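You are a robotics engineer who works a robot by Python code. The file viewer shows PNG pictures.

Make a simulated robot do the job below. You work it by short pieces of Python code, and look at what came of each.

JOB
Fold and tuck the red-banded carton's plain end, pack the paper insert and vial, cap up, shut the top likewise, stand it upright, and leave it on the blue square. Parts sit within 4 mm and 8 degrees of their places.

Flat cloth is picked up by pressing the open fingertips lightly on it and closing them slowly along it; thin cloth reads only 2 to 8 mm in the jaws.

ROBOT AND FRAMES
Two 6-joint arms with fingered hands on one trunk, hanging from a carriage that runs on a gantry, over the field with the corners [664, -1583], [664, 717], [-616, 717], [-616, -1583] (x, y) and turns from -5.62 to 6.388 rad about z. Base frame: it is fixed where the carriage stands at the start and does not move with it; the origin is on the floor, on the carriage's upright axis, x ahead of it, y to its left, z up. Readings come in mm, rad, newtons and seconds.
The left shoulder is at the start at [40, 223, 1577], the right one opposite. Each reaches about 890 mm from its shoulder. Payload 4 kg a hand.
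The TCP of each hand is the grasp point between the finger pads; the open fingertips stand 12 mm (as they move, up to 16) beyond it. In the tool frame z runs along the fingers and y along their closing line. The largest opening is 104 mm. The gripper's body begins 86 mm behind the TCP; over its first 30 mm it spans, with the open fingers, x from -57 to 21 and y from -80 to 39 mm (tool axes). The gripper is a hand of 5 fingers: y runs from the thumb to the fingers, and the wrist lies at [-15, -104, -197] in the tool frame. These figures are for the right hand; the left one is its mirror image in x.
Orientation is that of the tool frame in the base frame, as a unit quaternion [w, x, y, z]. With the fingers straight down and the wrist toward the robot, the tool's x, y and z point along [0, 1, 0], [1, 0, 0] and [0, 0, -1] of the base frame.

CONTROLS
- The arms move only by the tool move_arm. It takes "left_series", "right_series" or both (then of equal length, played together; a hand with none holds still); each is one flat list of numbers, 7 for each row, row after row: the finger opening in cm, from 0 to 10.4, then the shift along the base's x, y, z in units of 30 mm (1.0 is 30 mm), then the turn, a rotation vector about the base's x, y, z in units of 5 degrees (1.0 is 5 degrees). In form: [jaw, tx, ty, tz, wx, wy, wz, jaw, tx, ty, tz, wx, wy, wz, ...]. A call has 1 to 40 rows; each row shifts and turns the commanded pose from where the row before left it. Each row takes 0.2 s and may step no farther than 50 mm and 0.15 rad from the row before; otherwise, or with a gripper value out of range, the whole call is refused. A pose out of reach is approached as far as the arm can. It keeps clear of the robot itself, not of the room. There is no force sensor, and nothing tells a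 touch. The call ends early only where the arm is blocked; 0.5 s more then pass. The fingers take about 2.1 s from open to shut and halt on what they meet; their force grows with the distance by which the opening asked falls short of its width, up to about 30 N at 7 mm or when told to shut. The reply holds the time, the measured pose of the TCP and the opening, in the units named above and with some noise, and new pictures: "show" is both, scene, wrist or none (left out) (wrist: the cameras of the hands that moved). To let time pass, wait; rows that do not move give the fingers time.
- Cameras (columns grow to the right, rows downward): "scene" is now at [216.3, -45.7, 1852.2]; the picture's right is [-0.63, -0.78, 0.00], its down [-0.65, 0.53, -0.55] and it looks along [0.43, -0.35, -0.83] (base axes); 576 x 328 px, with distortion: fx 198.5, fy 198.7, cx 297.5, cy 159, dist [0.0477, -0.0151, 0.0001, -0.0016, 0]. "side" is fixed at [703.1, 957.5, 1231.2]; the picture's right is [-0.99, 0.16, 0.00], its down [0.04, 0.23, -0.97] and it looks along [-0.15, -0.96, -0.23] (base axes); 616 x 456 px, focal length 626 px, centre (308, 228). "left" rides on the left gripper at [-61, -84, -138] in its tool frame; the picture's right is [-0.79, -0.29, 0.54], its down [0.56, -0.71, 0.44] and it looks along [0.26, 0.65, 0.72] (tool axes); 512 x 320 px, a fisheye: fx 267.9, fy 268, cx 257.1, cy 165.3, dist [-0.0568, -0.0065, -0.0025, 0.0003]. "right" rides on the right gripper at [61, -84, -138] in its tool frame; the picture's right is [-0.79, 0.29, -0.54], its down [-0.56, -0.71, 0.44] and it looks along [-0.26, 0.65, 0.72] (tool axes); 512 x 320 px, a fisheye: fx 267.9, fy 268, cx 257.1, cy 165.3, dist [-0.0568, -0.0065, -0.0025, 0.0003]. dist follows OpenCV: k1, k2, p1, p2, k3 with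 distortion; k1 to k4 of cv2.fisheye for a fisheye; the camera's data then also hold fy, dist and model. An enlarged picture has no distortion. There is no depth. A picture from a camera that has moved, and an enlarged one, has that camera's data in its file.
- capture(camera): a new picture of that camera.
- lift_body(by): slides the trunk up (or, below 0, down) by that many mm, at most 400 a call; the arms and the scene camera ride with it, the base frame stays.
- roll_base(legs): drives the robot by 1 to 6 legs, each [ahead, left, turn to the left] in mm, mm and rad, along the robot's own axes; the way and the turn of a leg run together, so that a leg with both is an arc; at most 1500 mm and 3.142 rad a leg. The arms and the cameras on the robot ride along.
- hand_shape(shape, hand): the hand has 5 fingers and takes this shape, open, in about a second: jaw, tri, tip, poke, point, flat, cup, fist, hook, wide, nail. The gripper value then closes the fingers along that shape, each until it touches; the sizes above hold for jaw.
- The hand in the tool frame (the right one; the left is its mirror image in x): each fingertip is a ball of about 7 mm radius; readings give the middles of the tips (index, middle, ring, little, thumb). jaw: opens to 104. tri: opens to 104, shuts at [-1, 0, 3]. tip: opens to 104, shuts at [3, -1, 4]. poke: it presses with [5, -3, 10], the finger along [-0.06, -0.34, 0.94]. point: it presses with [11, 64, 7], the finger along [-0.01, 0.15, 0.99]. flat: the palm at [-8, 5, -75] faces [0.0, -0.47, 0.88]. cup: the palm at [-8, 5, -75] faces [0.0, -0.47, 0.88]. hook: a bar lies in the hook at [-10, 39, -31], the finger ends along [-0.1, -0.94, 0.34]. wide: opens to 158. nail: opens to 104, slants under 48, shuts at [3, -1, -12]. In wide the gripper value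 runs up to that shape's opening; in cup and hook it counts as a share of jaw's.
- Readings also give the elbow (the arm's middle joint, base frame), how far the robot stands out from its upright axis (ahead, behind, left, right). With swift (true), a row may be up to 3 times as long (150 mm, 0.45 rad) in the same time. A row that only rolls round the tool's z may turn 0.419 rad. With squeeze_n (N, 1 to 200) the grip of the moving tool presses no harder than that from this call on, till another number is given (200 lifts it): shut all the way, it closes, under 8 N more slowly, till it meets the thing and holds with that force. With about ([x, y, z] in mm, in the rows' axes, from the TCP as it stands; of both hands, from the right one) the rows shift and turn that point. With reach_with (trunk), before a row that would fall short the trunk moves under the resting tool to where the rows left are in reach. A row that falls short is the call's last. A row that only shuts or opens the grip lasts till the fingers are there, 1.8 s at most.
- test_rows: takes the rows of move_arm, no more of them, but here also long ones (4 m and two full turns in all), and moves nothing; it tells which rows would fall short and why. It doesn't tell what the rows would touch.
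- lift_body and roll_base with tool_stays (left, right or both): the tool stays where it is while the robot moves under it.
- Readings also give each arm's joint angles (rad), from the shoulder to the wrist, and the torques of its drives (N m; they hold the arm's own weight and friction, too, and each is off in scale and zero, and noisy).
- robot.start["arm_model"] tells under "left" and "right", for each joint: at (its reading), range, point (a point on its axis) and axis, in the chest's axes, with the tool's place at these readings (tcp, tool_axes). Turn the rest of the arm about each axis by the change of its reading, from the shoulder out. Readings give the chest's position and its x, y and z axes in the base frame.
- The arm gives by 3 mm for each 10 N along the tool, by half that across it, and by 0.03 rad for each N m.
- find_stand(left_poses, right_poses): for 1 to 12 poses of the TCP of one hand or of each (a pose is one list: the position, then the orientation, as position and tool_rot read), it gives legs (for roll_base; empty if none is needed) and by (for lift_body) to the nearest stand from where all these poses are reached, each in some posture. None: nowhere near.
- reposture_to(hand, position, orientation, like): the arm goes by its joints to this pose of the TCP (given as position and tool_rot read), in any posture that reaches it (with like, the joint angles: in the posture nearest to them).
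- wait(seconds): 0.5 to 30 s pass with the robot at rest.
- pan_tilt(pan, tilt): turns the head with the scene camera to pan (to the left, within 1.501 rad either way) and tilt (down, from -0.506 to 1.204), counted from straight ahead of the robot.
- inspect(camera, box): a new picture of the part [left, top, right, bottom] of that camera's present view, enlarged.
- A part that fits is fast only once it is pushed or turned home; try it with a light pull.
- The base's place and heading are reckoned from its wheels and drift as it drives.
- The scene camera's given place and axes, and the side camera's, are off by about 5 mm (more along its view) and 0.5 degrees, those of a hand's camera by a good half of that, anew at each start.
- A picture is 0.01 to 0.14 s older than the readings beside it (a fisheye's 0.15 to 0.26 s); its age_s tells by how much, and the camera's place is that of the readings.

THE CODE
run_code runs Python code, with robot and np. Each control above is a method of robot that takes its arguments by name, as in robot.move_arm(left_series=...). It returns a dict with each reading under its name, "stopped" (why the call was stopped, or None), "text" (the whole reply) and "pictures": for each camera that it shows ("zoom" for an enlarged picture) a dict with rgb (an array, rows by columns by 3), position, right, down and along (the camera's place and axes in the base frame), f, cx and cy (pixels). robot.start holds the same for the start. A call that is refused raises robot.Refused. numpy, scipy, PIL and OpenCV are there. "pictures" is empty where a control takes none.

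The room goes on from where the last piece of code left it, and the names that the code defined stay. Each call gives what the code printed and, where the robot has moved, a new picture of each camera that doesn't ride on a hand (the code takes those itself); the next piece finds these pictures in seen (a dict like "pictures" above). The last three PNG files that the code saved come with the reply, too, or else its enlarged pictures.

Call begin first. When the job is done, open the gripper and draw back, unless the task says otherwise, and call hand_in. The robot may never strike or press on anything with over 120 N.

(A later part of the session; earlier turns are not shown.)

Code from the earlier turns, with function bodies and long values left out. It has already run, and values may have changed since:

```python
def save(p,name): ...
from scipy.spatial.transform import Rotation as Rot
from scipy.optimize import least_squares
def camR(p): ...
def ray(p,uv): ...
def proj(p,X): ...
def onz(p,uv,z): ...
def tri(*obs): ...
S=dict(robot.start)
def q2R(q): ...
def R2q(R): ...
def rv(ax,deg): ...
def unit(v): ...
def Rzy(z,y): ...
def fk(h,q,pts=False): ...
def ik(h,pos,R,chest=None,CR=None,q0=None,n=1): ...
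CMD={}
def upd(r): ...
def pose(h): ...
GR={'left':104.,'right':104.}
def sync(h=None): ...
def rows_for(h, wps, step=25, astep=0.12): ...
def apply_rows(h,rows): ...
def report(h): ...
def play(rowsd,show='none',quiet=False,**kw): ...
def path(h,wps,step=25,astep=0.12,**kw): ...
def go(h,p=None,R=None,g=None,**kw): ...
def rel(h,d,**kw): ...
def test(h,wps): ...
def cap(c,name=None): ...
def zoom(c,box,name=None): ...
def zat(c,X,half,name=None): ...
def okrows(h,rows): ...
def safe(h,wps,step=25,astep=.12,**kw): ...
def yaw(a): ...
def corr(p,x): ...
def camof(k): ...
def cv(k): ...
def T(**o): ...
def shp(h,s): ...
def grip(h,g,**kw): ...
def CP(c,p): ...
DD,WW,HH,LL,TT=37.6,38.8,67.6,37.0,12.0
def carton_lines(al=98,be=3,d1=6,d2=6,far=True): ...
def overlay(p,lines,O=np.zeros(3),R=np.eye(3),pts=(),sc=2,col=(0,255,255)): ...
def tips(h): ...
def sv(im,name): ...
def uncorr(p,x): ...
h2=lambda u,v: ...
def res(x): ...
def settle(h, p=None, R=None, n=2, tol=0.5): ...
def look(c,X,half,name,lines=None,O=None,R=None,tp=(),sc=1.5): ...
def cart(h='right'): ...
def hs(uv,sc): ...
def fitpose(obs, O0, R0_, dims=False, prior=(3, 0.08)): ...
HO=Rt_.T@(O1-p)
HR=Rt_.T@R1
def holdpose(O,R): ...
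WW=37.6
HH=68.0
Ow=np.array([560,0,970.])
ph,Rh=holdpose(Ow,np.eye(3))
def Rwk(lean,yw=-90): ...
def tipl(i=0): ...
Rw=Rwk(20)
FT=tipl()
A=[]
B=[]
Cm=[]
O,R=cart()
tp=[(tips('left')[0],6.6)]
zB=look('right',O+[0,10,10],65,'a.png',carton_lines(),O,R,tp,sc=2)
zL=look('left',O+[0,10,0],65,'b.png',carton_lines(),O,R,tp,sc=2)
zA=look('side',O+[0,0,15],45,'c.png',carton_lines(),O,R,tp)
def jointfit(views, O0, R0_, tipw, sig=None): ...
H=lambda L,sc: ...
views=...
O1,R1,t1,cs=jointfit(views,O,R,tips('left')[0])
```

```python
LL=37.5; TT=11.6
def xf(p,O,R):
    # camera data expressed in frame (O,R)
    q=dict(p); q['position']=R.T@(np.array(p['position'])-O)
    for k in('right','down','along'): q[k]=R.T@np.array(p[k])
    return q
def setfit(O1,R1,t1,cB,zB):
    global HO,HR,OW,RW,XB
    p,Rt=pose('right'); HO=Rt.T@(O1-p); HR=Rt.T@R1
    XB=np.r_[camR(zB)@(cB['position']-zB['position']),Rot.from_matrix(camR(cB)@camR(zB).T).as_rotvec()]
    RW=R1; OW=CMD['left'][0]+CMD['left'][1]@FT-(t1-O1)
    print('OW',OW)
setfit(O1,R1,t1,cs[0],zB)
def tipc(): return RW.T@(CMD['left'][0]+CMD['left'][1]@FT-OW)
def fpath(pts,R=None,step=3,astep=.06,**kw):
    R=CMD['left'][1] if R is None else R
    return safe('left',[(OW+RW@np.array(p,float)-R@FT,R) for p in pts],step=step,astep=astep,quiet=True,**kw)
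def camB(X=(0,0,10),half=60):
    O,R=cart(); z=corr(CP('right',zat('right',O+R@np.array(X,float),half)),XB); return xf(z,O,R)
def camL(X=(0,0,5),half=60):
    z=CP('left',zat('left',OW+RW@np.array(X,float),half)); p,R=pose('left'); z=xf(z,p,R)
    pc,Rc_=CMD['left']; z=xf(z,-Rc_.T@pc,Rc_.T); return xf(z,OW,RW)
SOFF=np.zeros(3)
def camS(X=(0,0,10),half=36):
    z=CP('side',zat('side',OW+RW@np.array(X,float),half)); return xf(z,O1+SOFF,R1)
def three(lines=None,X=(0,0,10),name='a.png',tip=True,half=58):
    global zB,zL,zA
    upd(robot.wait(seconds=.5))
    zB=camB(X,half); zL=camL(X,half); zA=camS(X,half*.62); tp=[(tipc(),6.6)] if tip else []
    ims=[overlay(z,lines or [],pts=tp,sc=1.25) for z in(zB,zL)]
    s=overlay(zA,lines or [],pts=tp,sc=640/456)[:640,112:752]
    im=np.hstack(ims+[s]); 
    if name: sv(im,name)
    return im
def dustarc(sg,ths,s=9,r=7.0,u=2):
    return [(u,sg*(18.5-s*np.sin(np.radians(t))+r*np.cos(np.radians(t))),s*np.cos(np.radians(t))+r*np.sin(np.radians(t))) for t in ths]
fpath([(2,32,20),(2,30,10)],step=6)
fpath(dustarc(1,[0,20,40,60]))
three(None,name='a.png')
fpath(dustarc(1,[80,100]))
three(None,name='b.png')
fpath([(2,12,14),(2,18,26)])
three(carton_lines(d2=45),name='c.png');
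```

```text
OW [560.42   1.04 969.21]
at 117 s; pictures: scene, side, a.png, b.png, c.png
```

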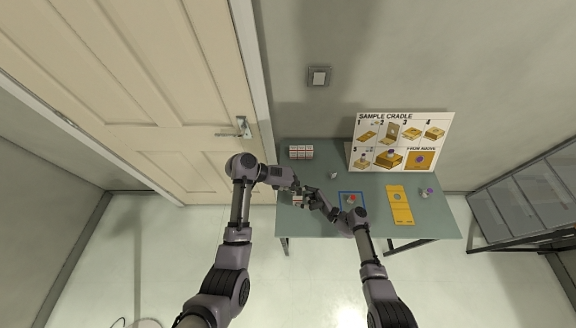

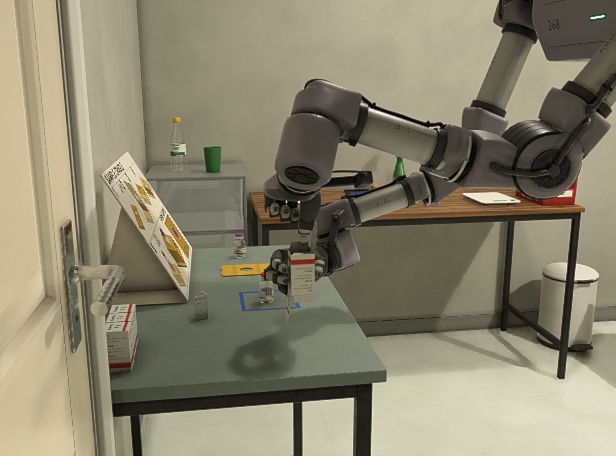

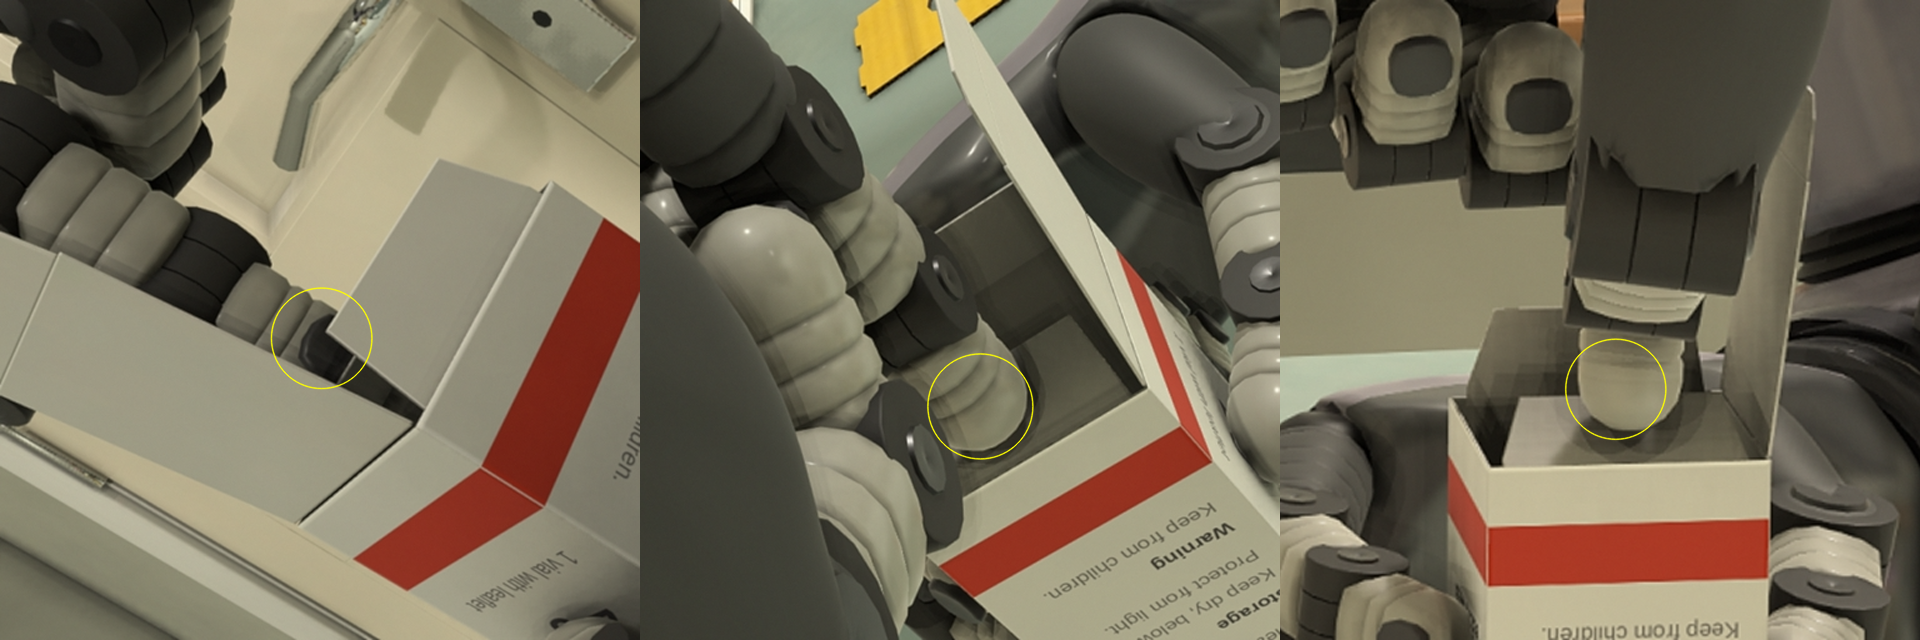

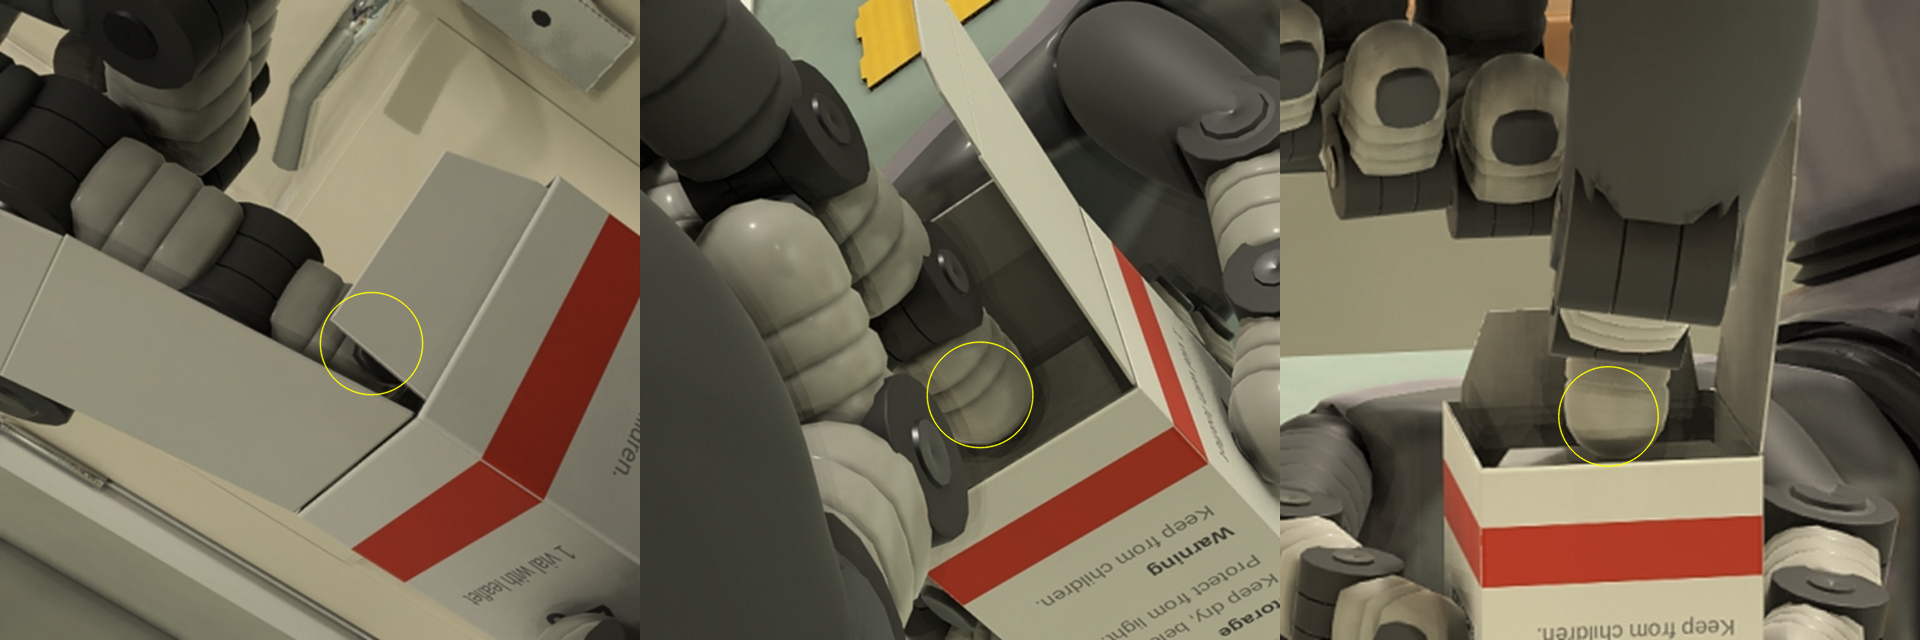

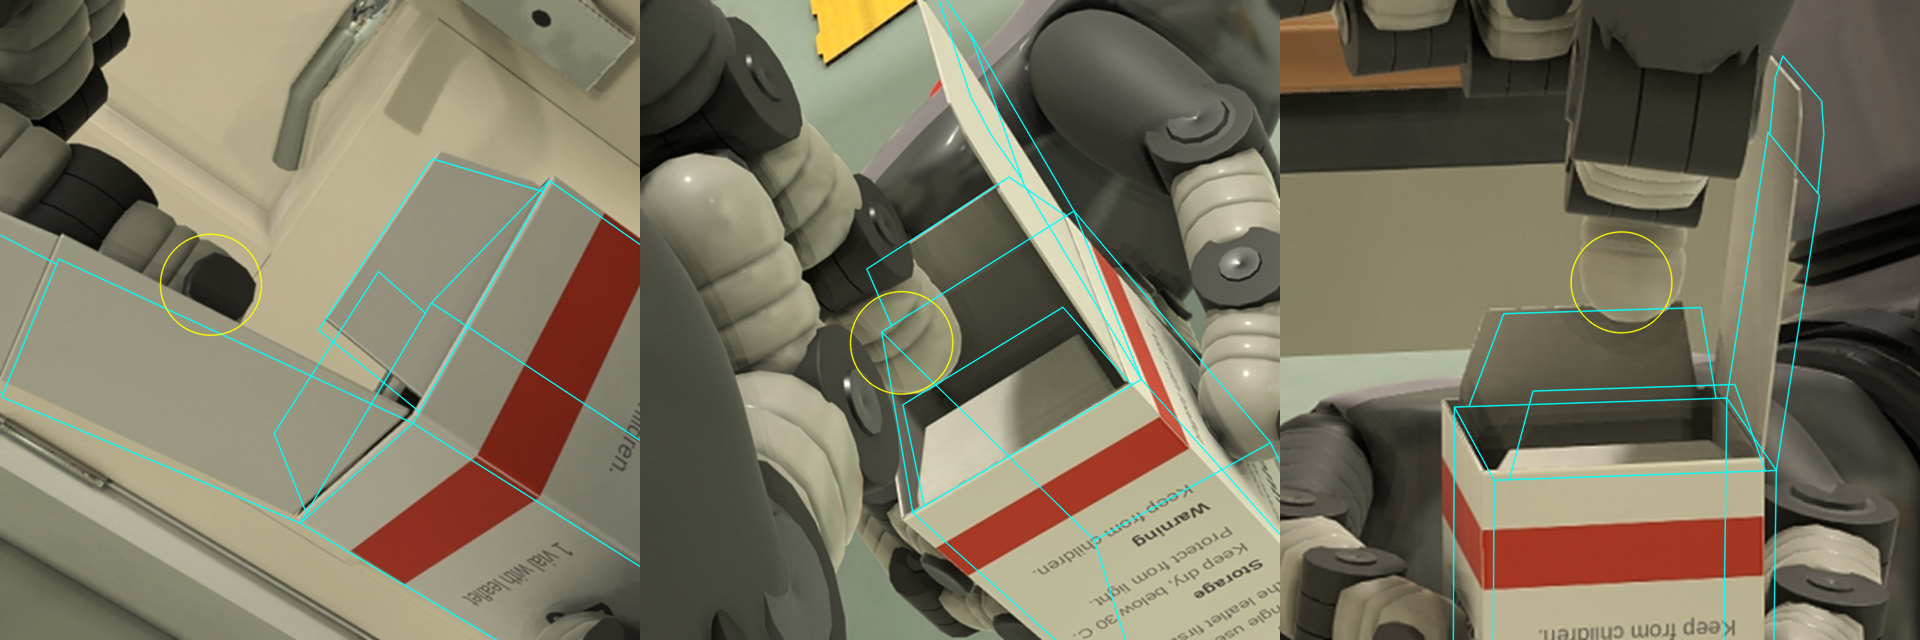

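```python
def ftest(pts,R=None):
    R=CMD['left'][1] if R is None else R
    w=[(OW+RW@np.array(p,float)-R@FT,R) for p in pts]
    print(okrows('left',rows_for('left',w,10,.1)), ik('left',w[-1][0],R)[0])
ftest([(3,0,28),(3,-30,24),(3,-30,10)])
ftest([(3,0,28),(3,-30,24),(3,-30,10)],Rwk(30))
print(ik('right',CMD['right'][0]+[0,35,0],CMD['right'][1])[0], okrows('right',rows_for('right',[(CMD['right'][0]+[0,35,0],None)])))
```

```text
every row is in reach [ 0.5  -0.28  0.    1.29  0.74 -1.63 -1.34]
every row is in reach [ 0.49 -0.2   0.    1.25  0.99 -1.58 -1.39]
[ 0.26 -0.07  0.    0.99  1.78 -0.94 -0.42] every row is in reach
at 117 s; pictures: scene, side
```

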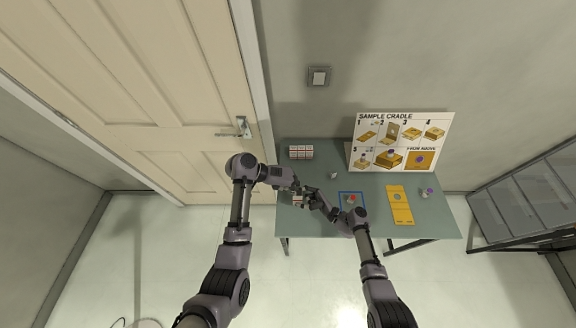

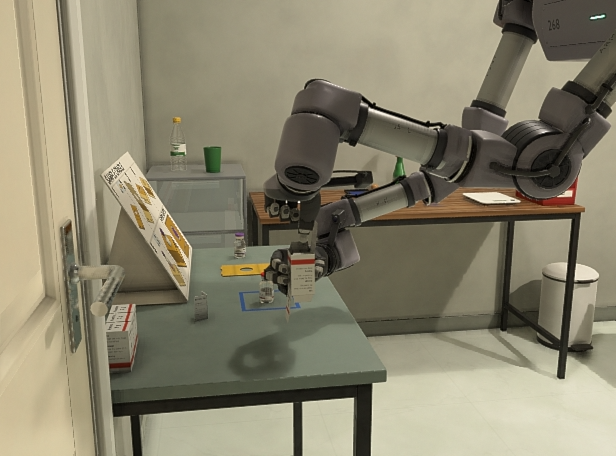

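```python
Rw=Rwk(24)
fpath([(4,0,28),(4,-30,25)],Rw,step=6); fpath([(4,-29,11)],step=4)
three(None,name='a.png')
fpath(dustarc(-1,[0,20,40,60,80,95],r=6.6,u=4))
three(None,name='b.png')
fpath([(4,-8,16),(6,10,30)],step=5)
three(carton_lines(d1=90,d2=90),name='c.png');
```

```text
at 126 s; pictures: scene, side, a.png, b.png, c.png
```

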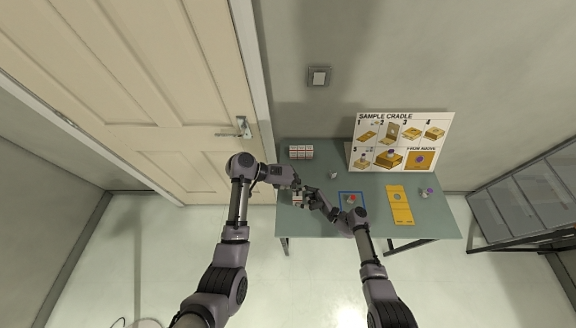

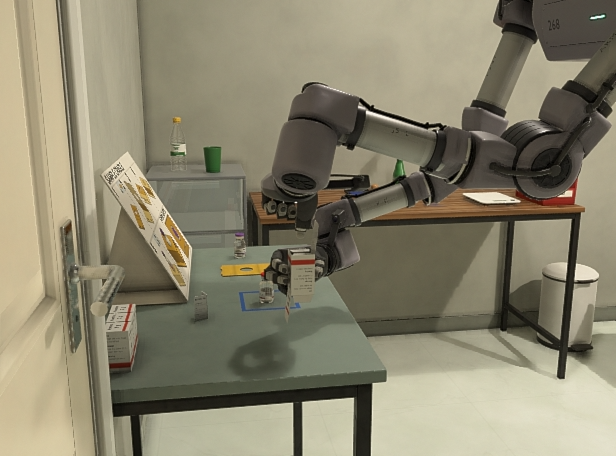

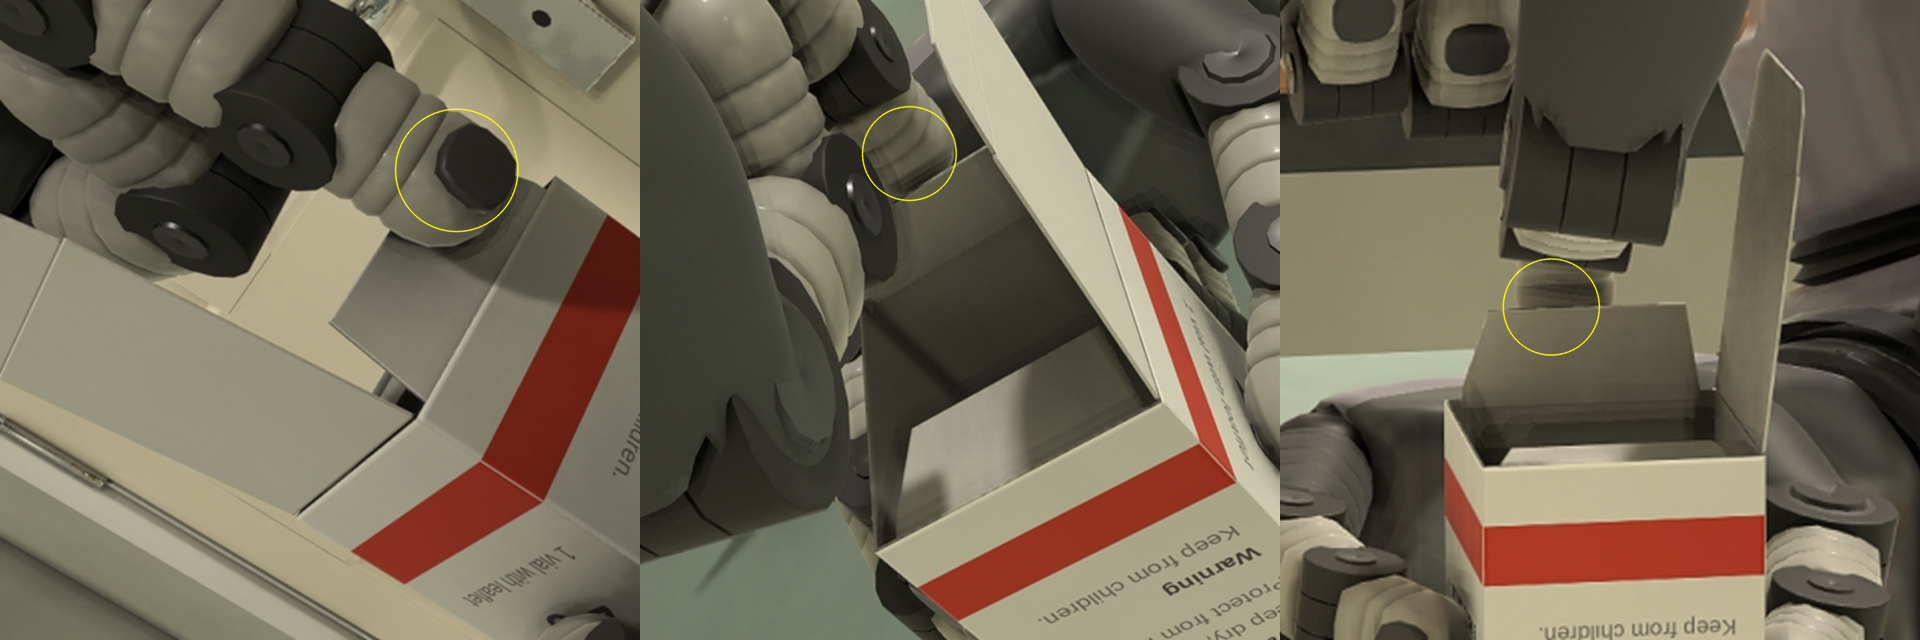

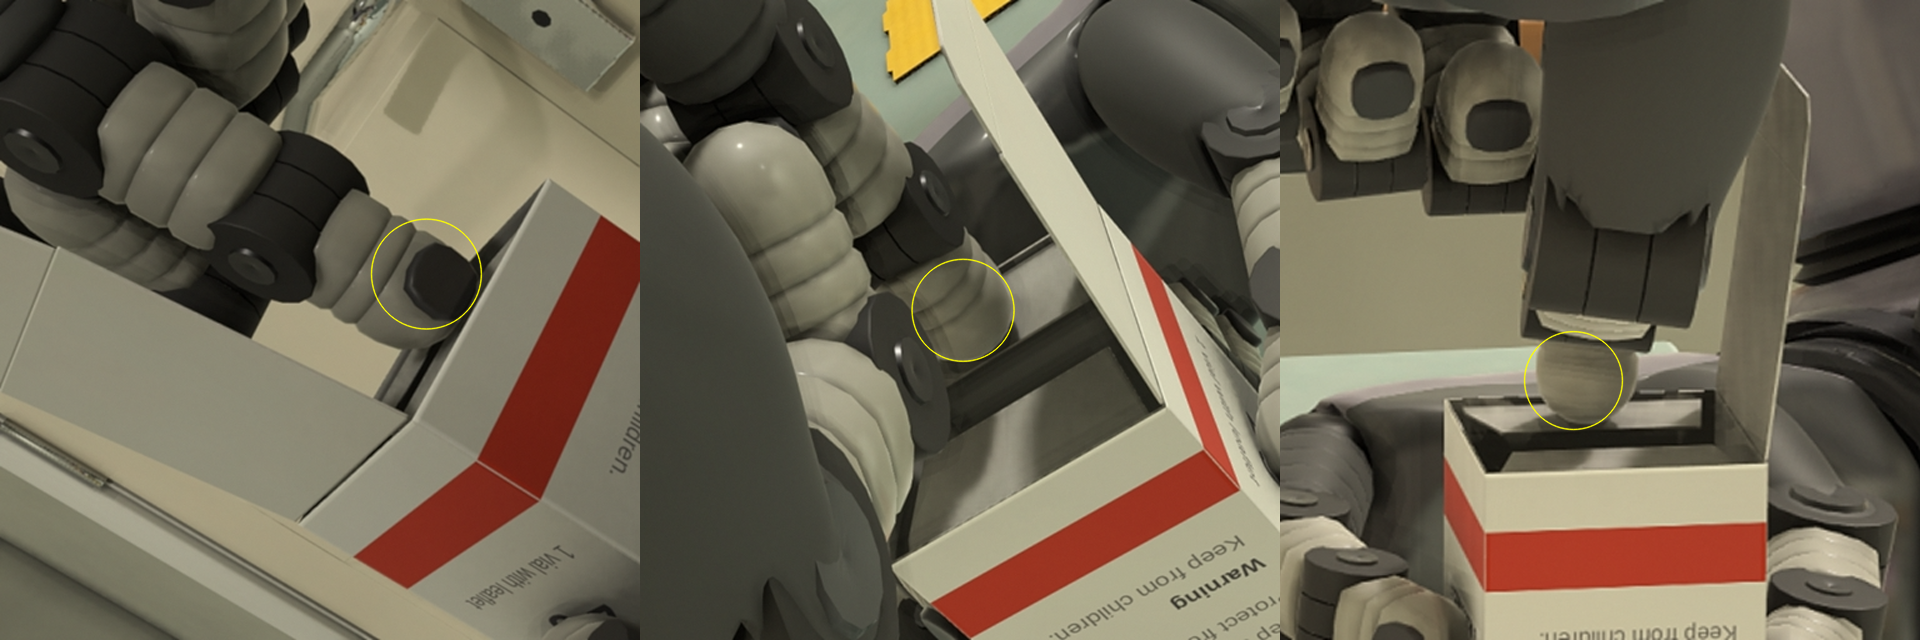

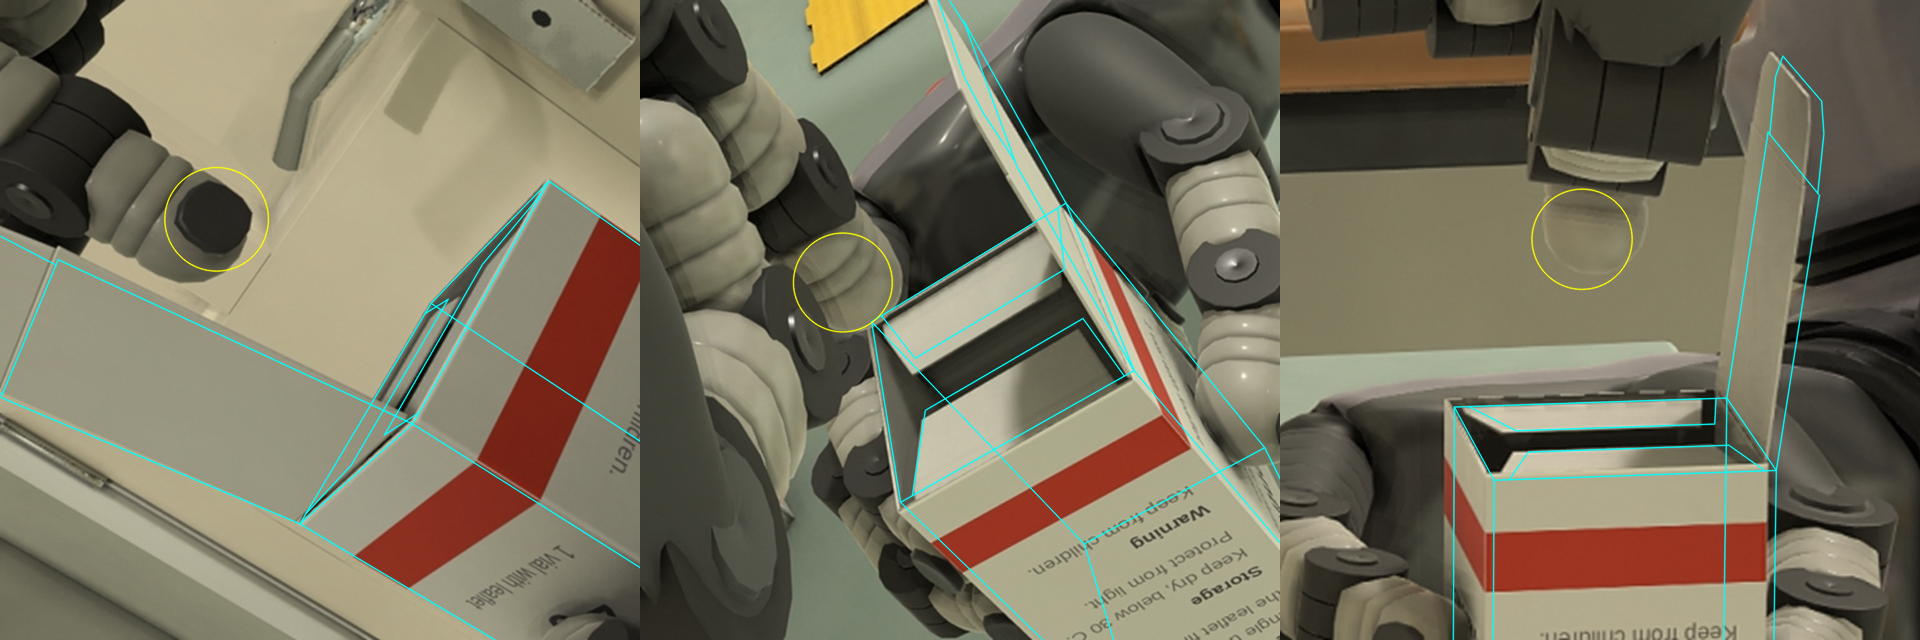

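```python
print(S['left_fingertips'][0],FT,S['right_fingertips'],S['right_gripper_width'])
HU=-18.5
def lidarc(als,s=45,r=6.8,v=0):
    return [(HU+s*np.cos(np.radians(a))-r*np.sin(np.radians(a)),v,s*np.sin(np.radians(a))+r*np.cos(np.radians(a))) for a in als]
fpath([(6,5,64),(-37,0,64),(-37,0,45)],step=8)
three(None,X=(0,0,22),name='a.png',half=66)
fpath(lidarc([98,85,70,55,40]),step=4)
three(None,X=(0,0,15),name='b.png')
fpath(lidarc([30,20,10,4]),step=3)
three(None,X=(8,0,5),name='c.png');
```

```text
[-4.9, 0.0, 3.0] [-4.9  0.   3. ] [[8.2, 24.6, 4.3], [-10.0, 23.9, 3.6], [-27.1, -5.0, -63.9], [-42.3, -7.8, -68.6], [0.0, -24.9, 2.9]] 33.1
at 137 s; pictures: scene, side, a.png, b.png, c.png
```

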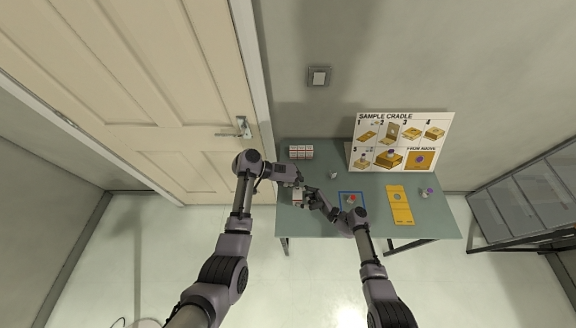

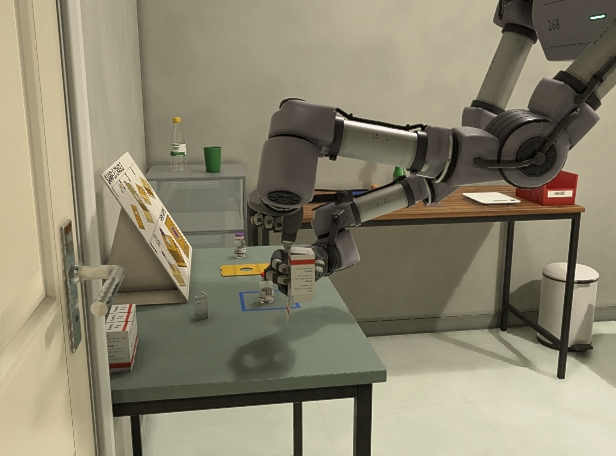

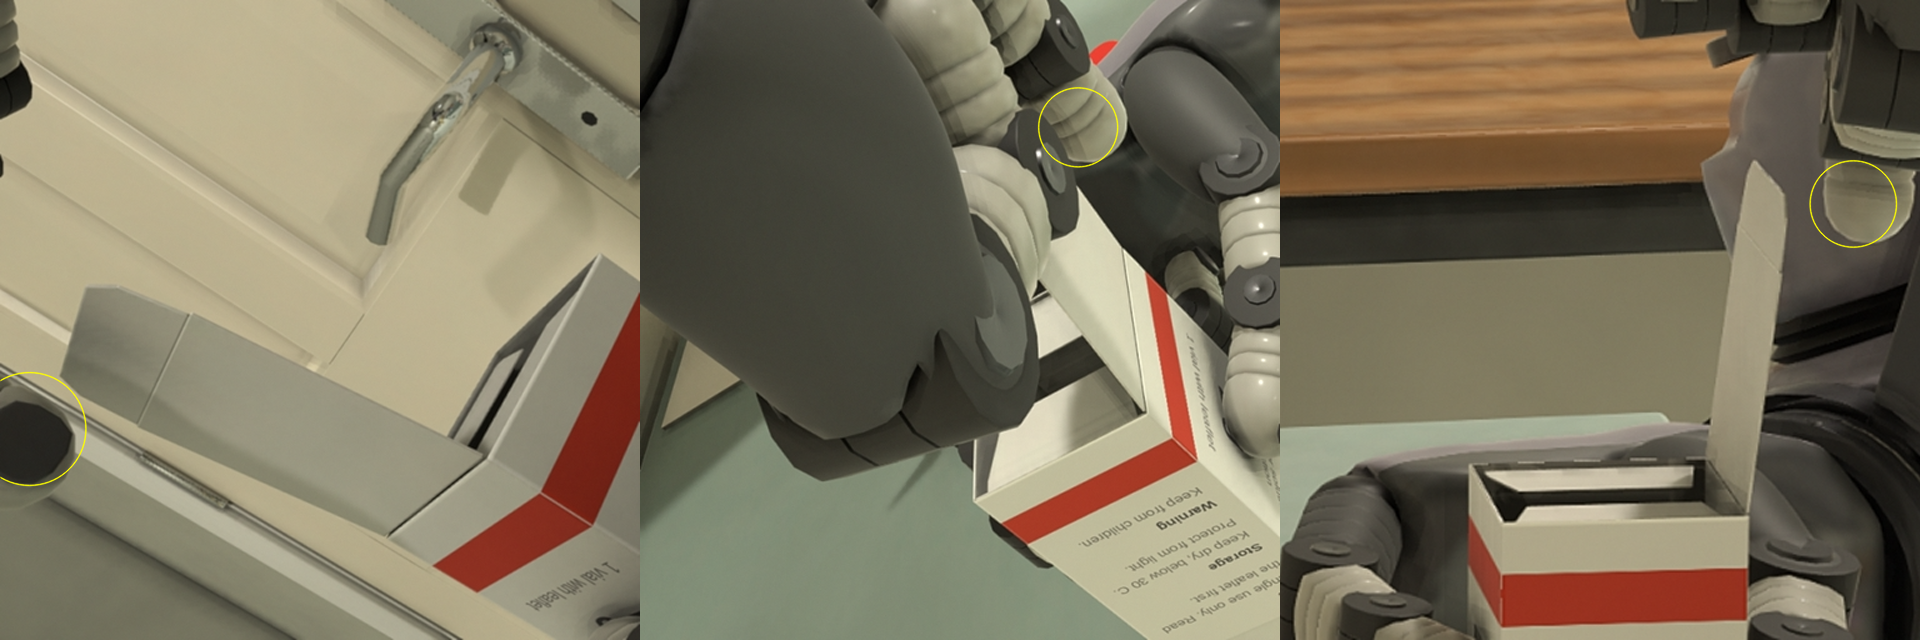

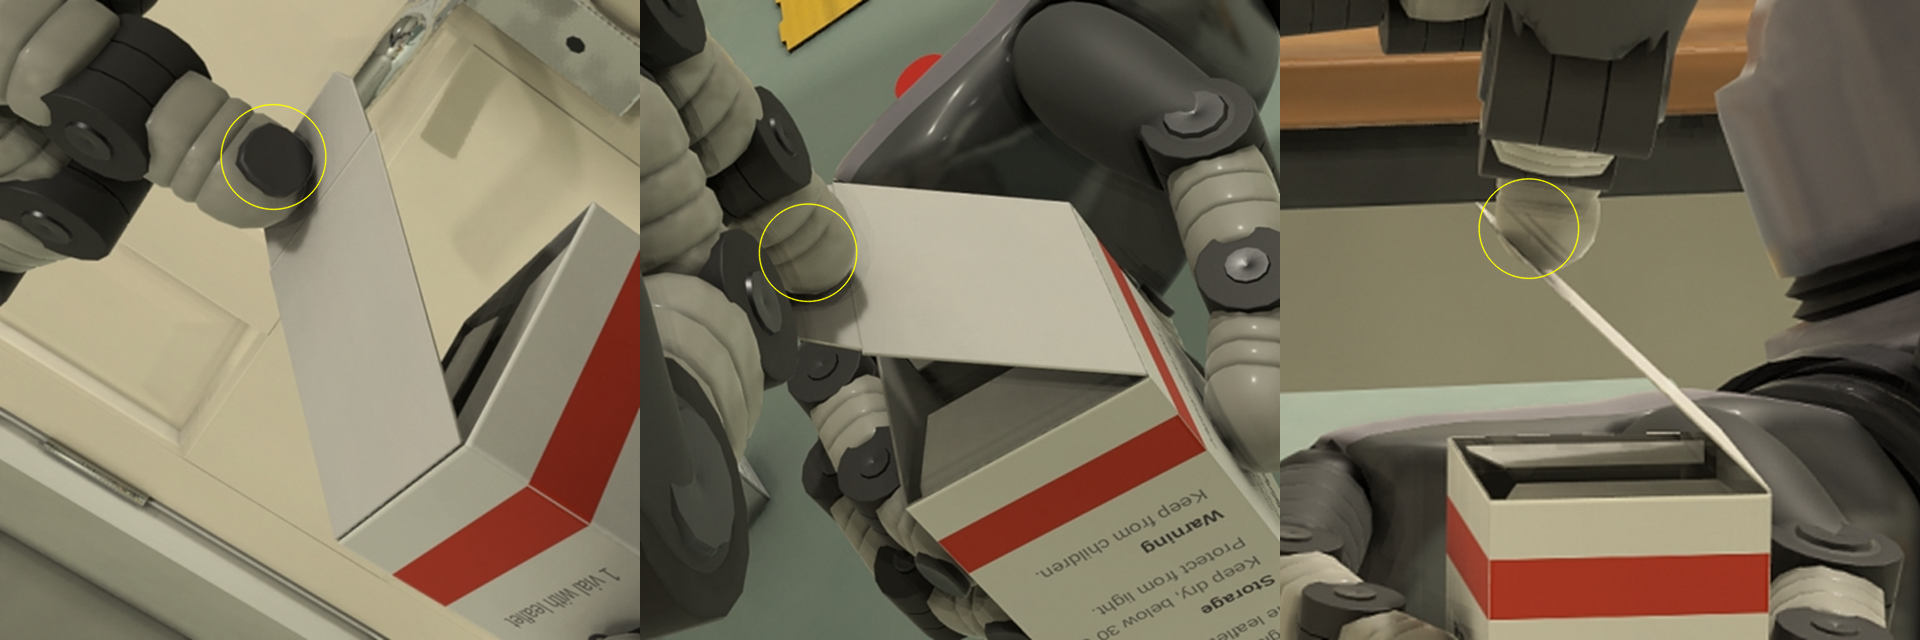

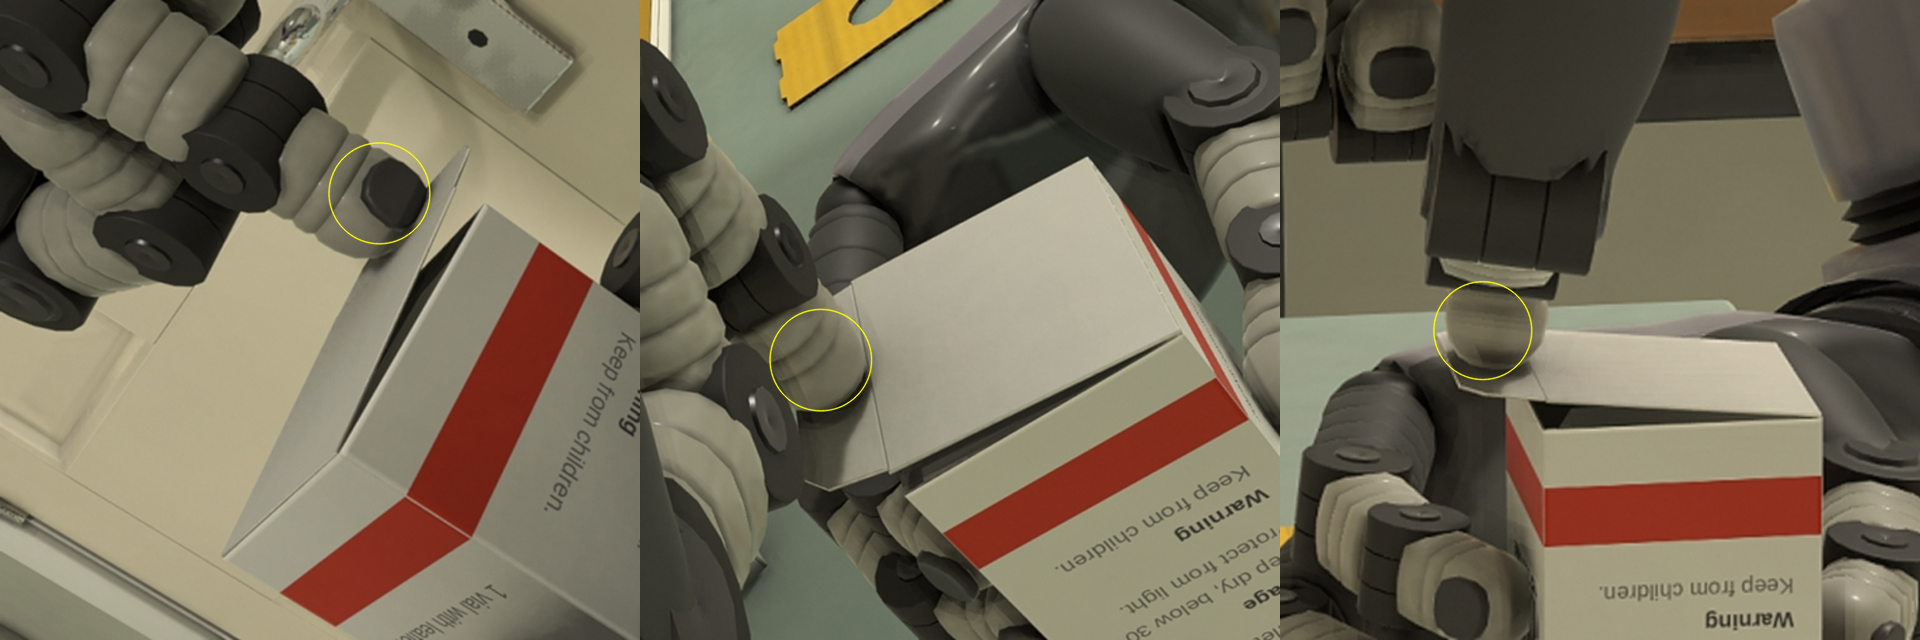

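```python
def comp(i,uv):
    x,y=uv
    if i==0: return hs((x,y),1.25)
    if i==1: return hs((x-640,y),1.25)
    return hs((x-1280+112,y),640/456)
def refit(B,L,A,apply=True):
    # cameras are in the (believed) carton frame; solve the true carton pose and tip, then update the frames
    global HO,HR,OW,RW,O1,R1,XB,SOFF
    views=[(z,sg,[(k,comp(i,uv)) for k,uv in pts]) for i,(z,sg,pts) in enumerate([(zB,.4,B),(zL,.8,L),(zA,1.5,A)]) if pts]
    t0=tipc(); O,R,t,cs=jointfit(views,np.zeros(3),np.eye(3),t0)
    if not apply: return
    tc=R.T@(t-O); tw=OW+RW@t0
    RW=RW@R; OW=tw-RW@tc
    # keep holder-camera and side-camera views consistent with the fit
    for (z,sg,pts),c in zip(views,cs):
        cc=xf(c,O,R); D=camR(z).T@camR(cc); d=z['position']-D@cc['position']   # old frame coords = D@new + d
        if z is zB: HO=HO+HR@d; HR=HR@D
        if z is zA: O1=O1+R1@d; R1=R1@D
    print('tip now',tipc())
refit([((1,-1,0),(486,204)),((-1,-1,0),(339,452)),((-1,1,0),(222,555)),('tip',(376,206))],
      [((1,1,0),(906,493)),((-1,1,0),(1183,333)),('tip',(816,359))],
      [((1,1,0),(1546,431)),((-1,1,0),(1820,418)),('tip',(1497,316))])
def rimarc(phs,s=7.5,r=6.7,v=0): return [(18.8+s*np.cos(np.radians(a))+r*np.sin(np.radians(a)),v,.4-s*np.sin(np.radians(a))+r*np.cos(np.radians(a))) for a in phs]
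fpath(rimarc([0,10,20,30]),step=1.5)
three(carton_lines(al=1,be=31,d1=None,d2=None),X=(12,0,0),name='a.png',half=50)
three(None,X=(12,0,0),name='b.png',half=50);
```

```text
O [1.54 0.15 0.49] rot [ 0.01  0.83 -0.58] tip shift [-1.36 -0.61  0.1 ] tip in carton [22.89 -0.53  9.86]
res [-0.31  0.55 -0.17  0.14  1.58 -0.54 -1.62 -0.74  0.73  0.85 -0.48 -0.29  0.05 -1.09 -1.41 -1.26  2.16 -0.68 -1.13  2.94]
cam [[ 0.05 -0.28  0.32]
 [ 1.07 -0.55  0.04]
 [-0.07 -0.13 -0.7 ]]
tip now [22.89 -0.53  9.86]
at 140 s; pictures: scene, side, a.png, b.png
```

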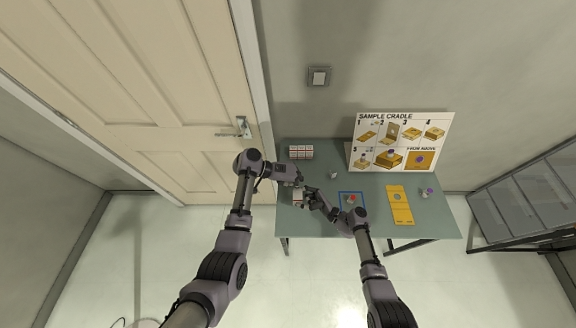

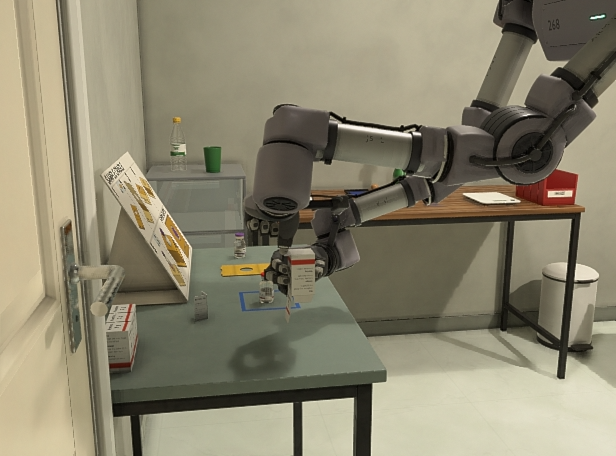

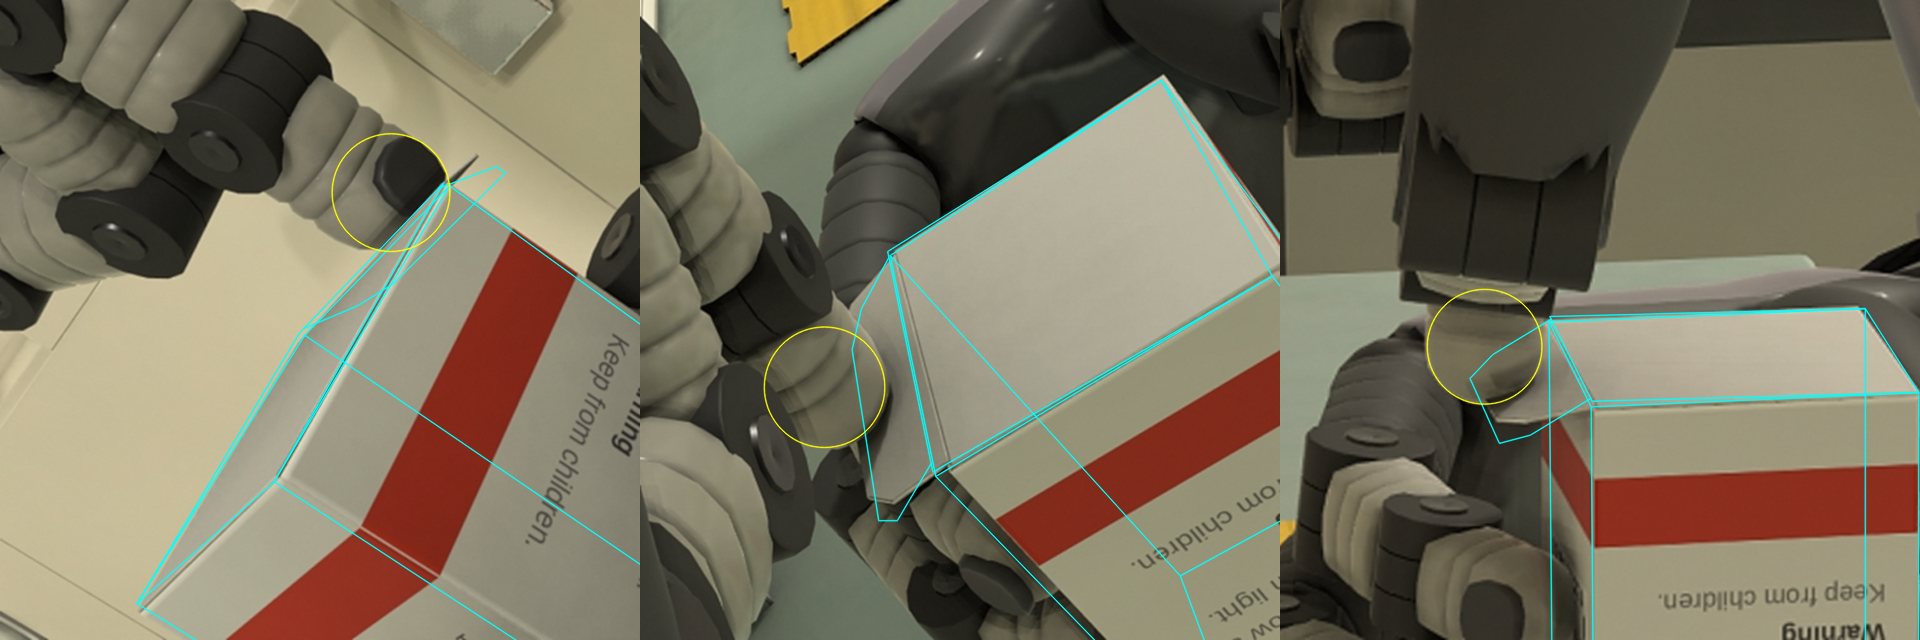

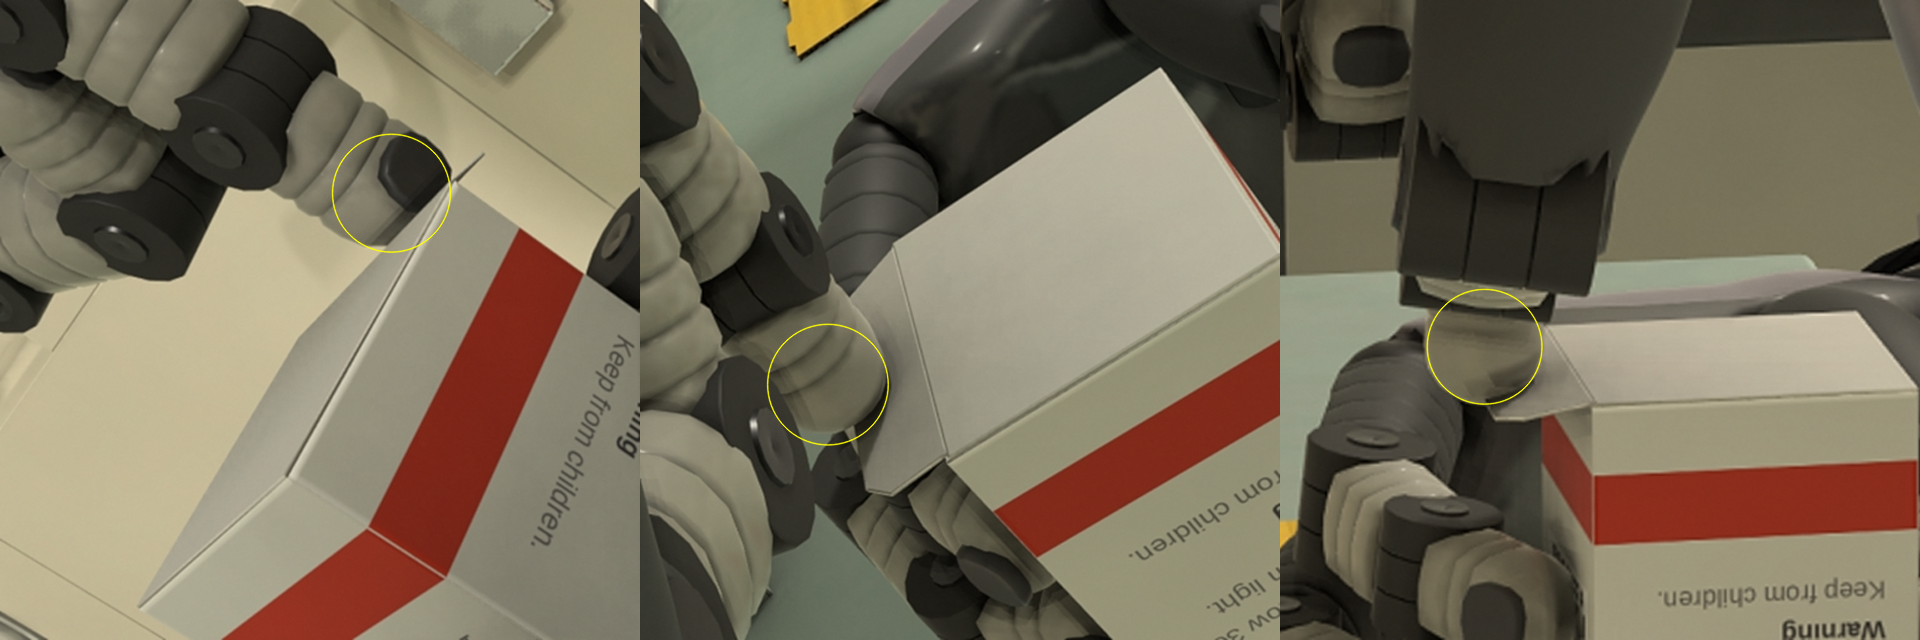

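```python
fpath(rimarc([40,50,62],r=6.4),step=1.5)
three(None,X=(12,0,0),name='a.png',half=50)
fpath([(34,0,-1),(36,0,8)],step=2)
three(carton_lines(al=2,be=50,d1=None,d2=None),X=(12,0,0),name='b.png',half=50);print(S['right_fingertips'],S['right_gripper_width'])
```

```text
[[8.1, 22.7, 3.5], [-10.7, 20.8, 4.1], [-27.1, -5.0, -63.9], [-42.3, -7.8, -68.6], [1.8, -24.5, 2.1]] 32.2
at 145 s; pictures: scene, side, a.png, b.png
```

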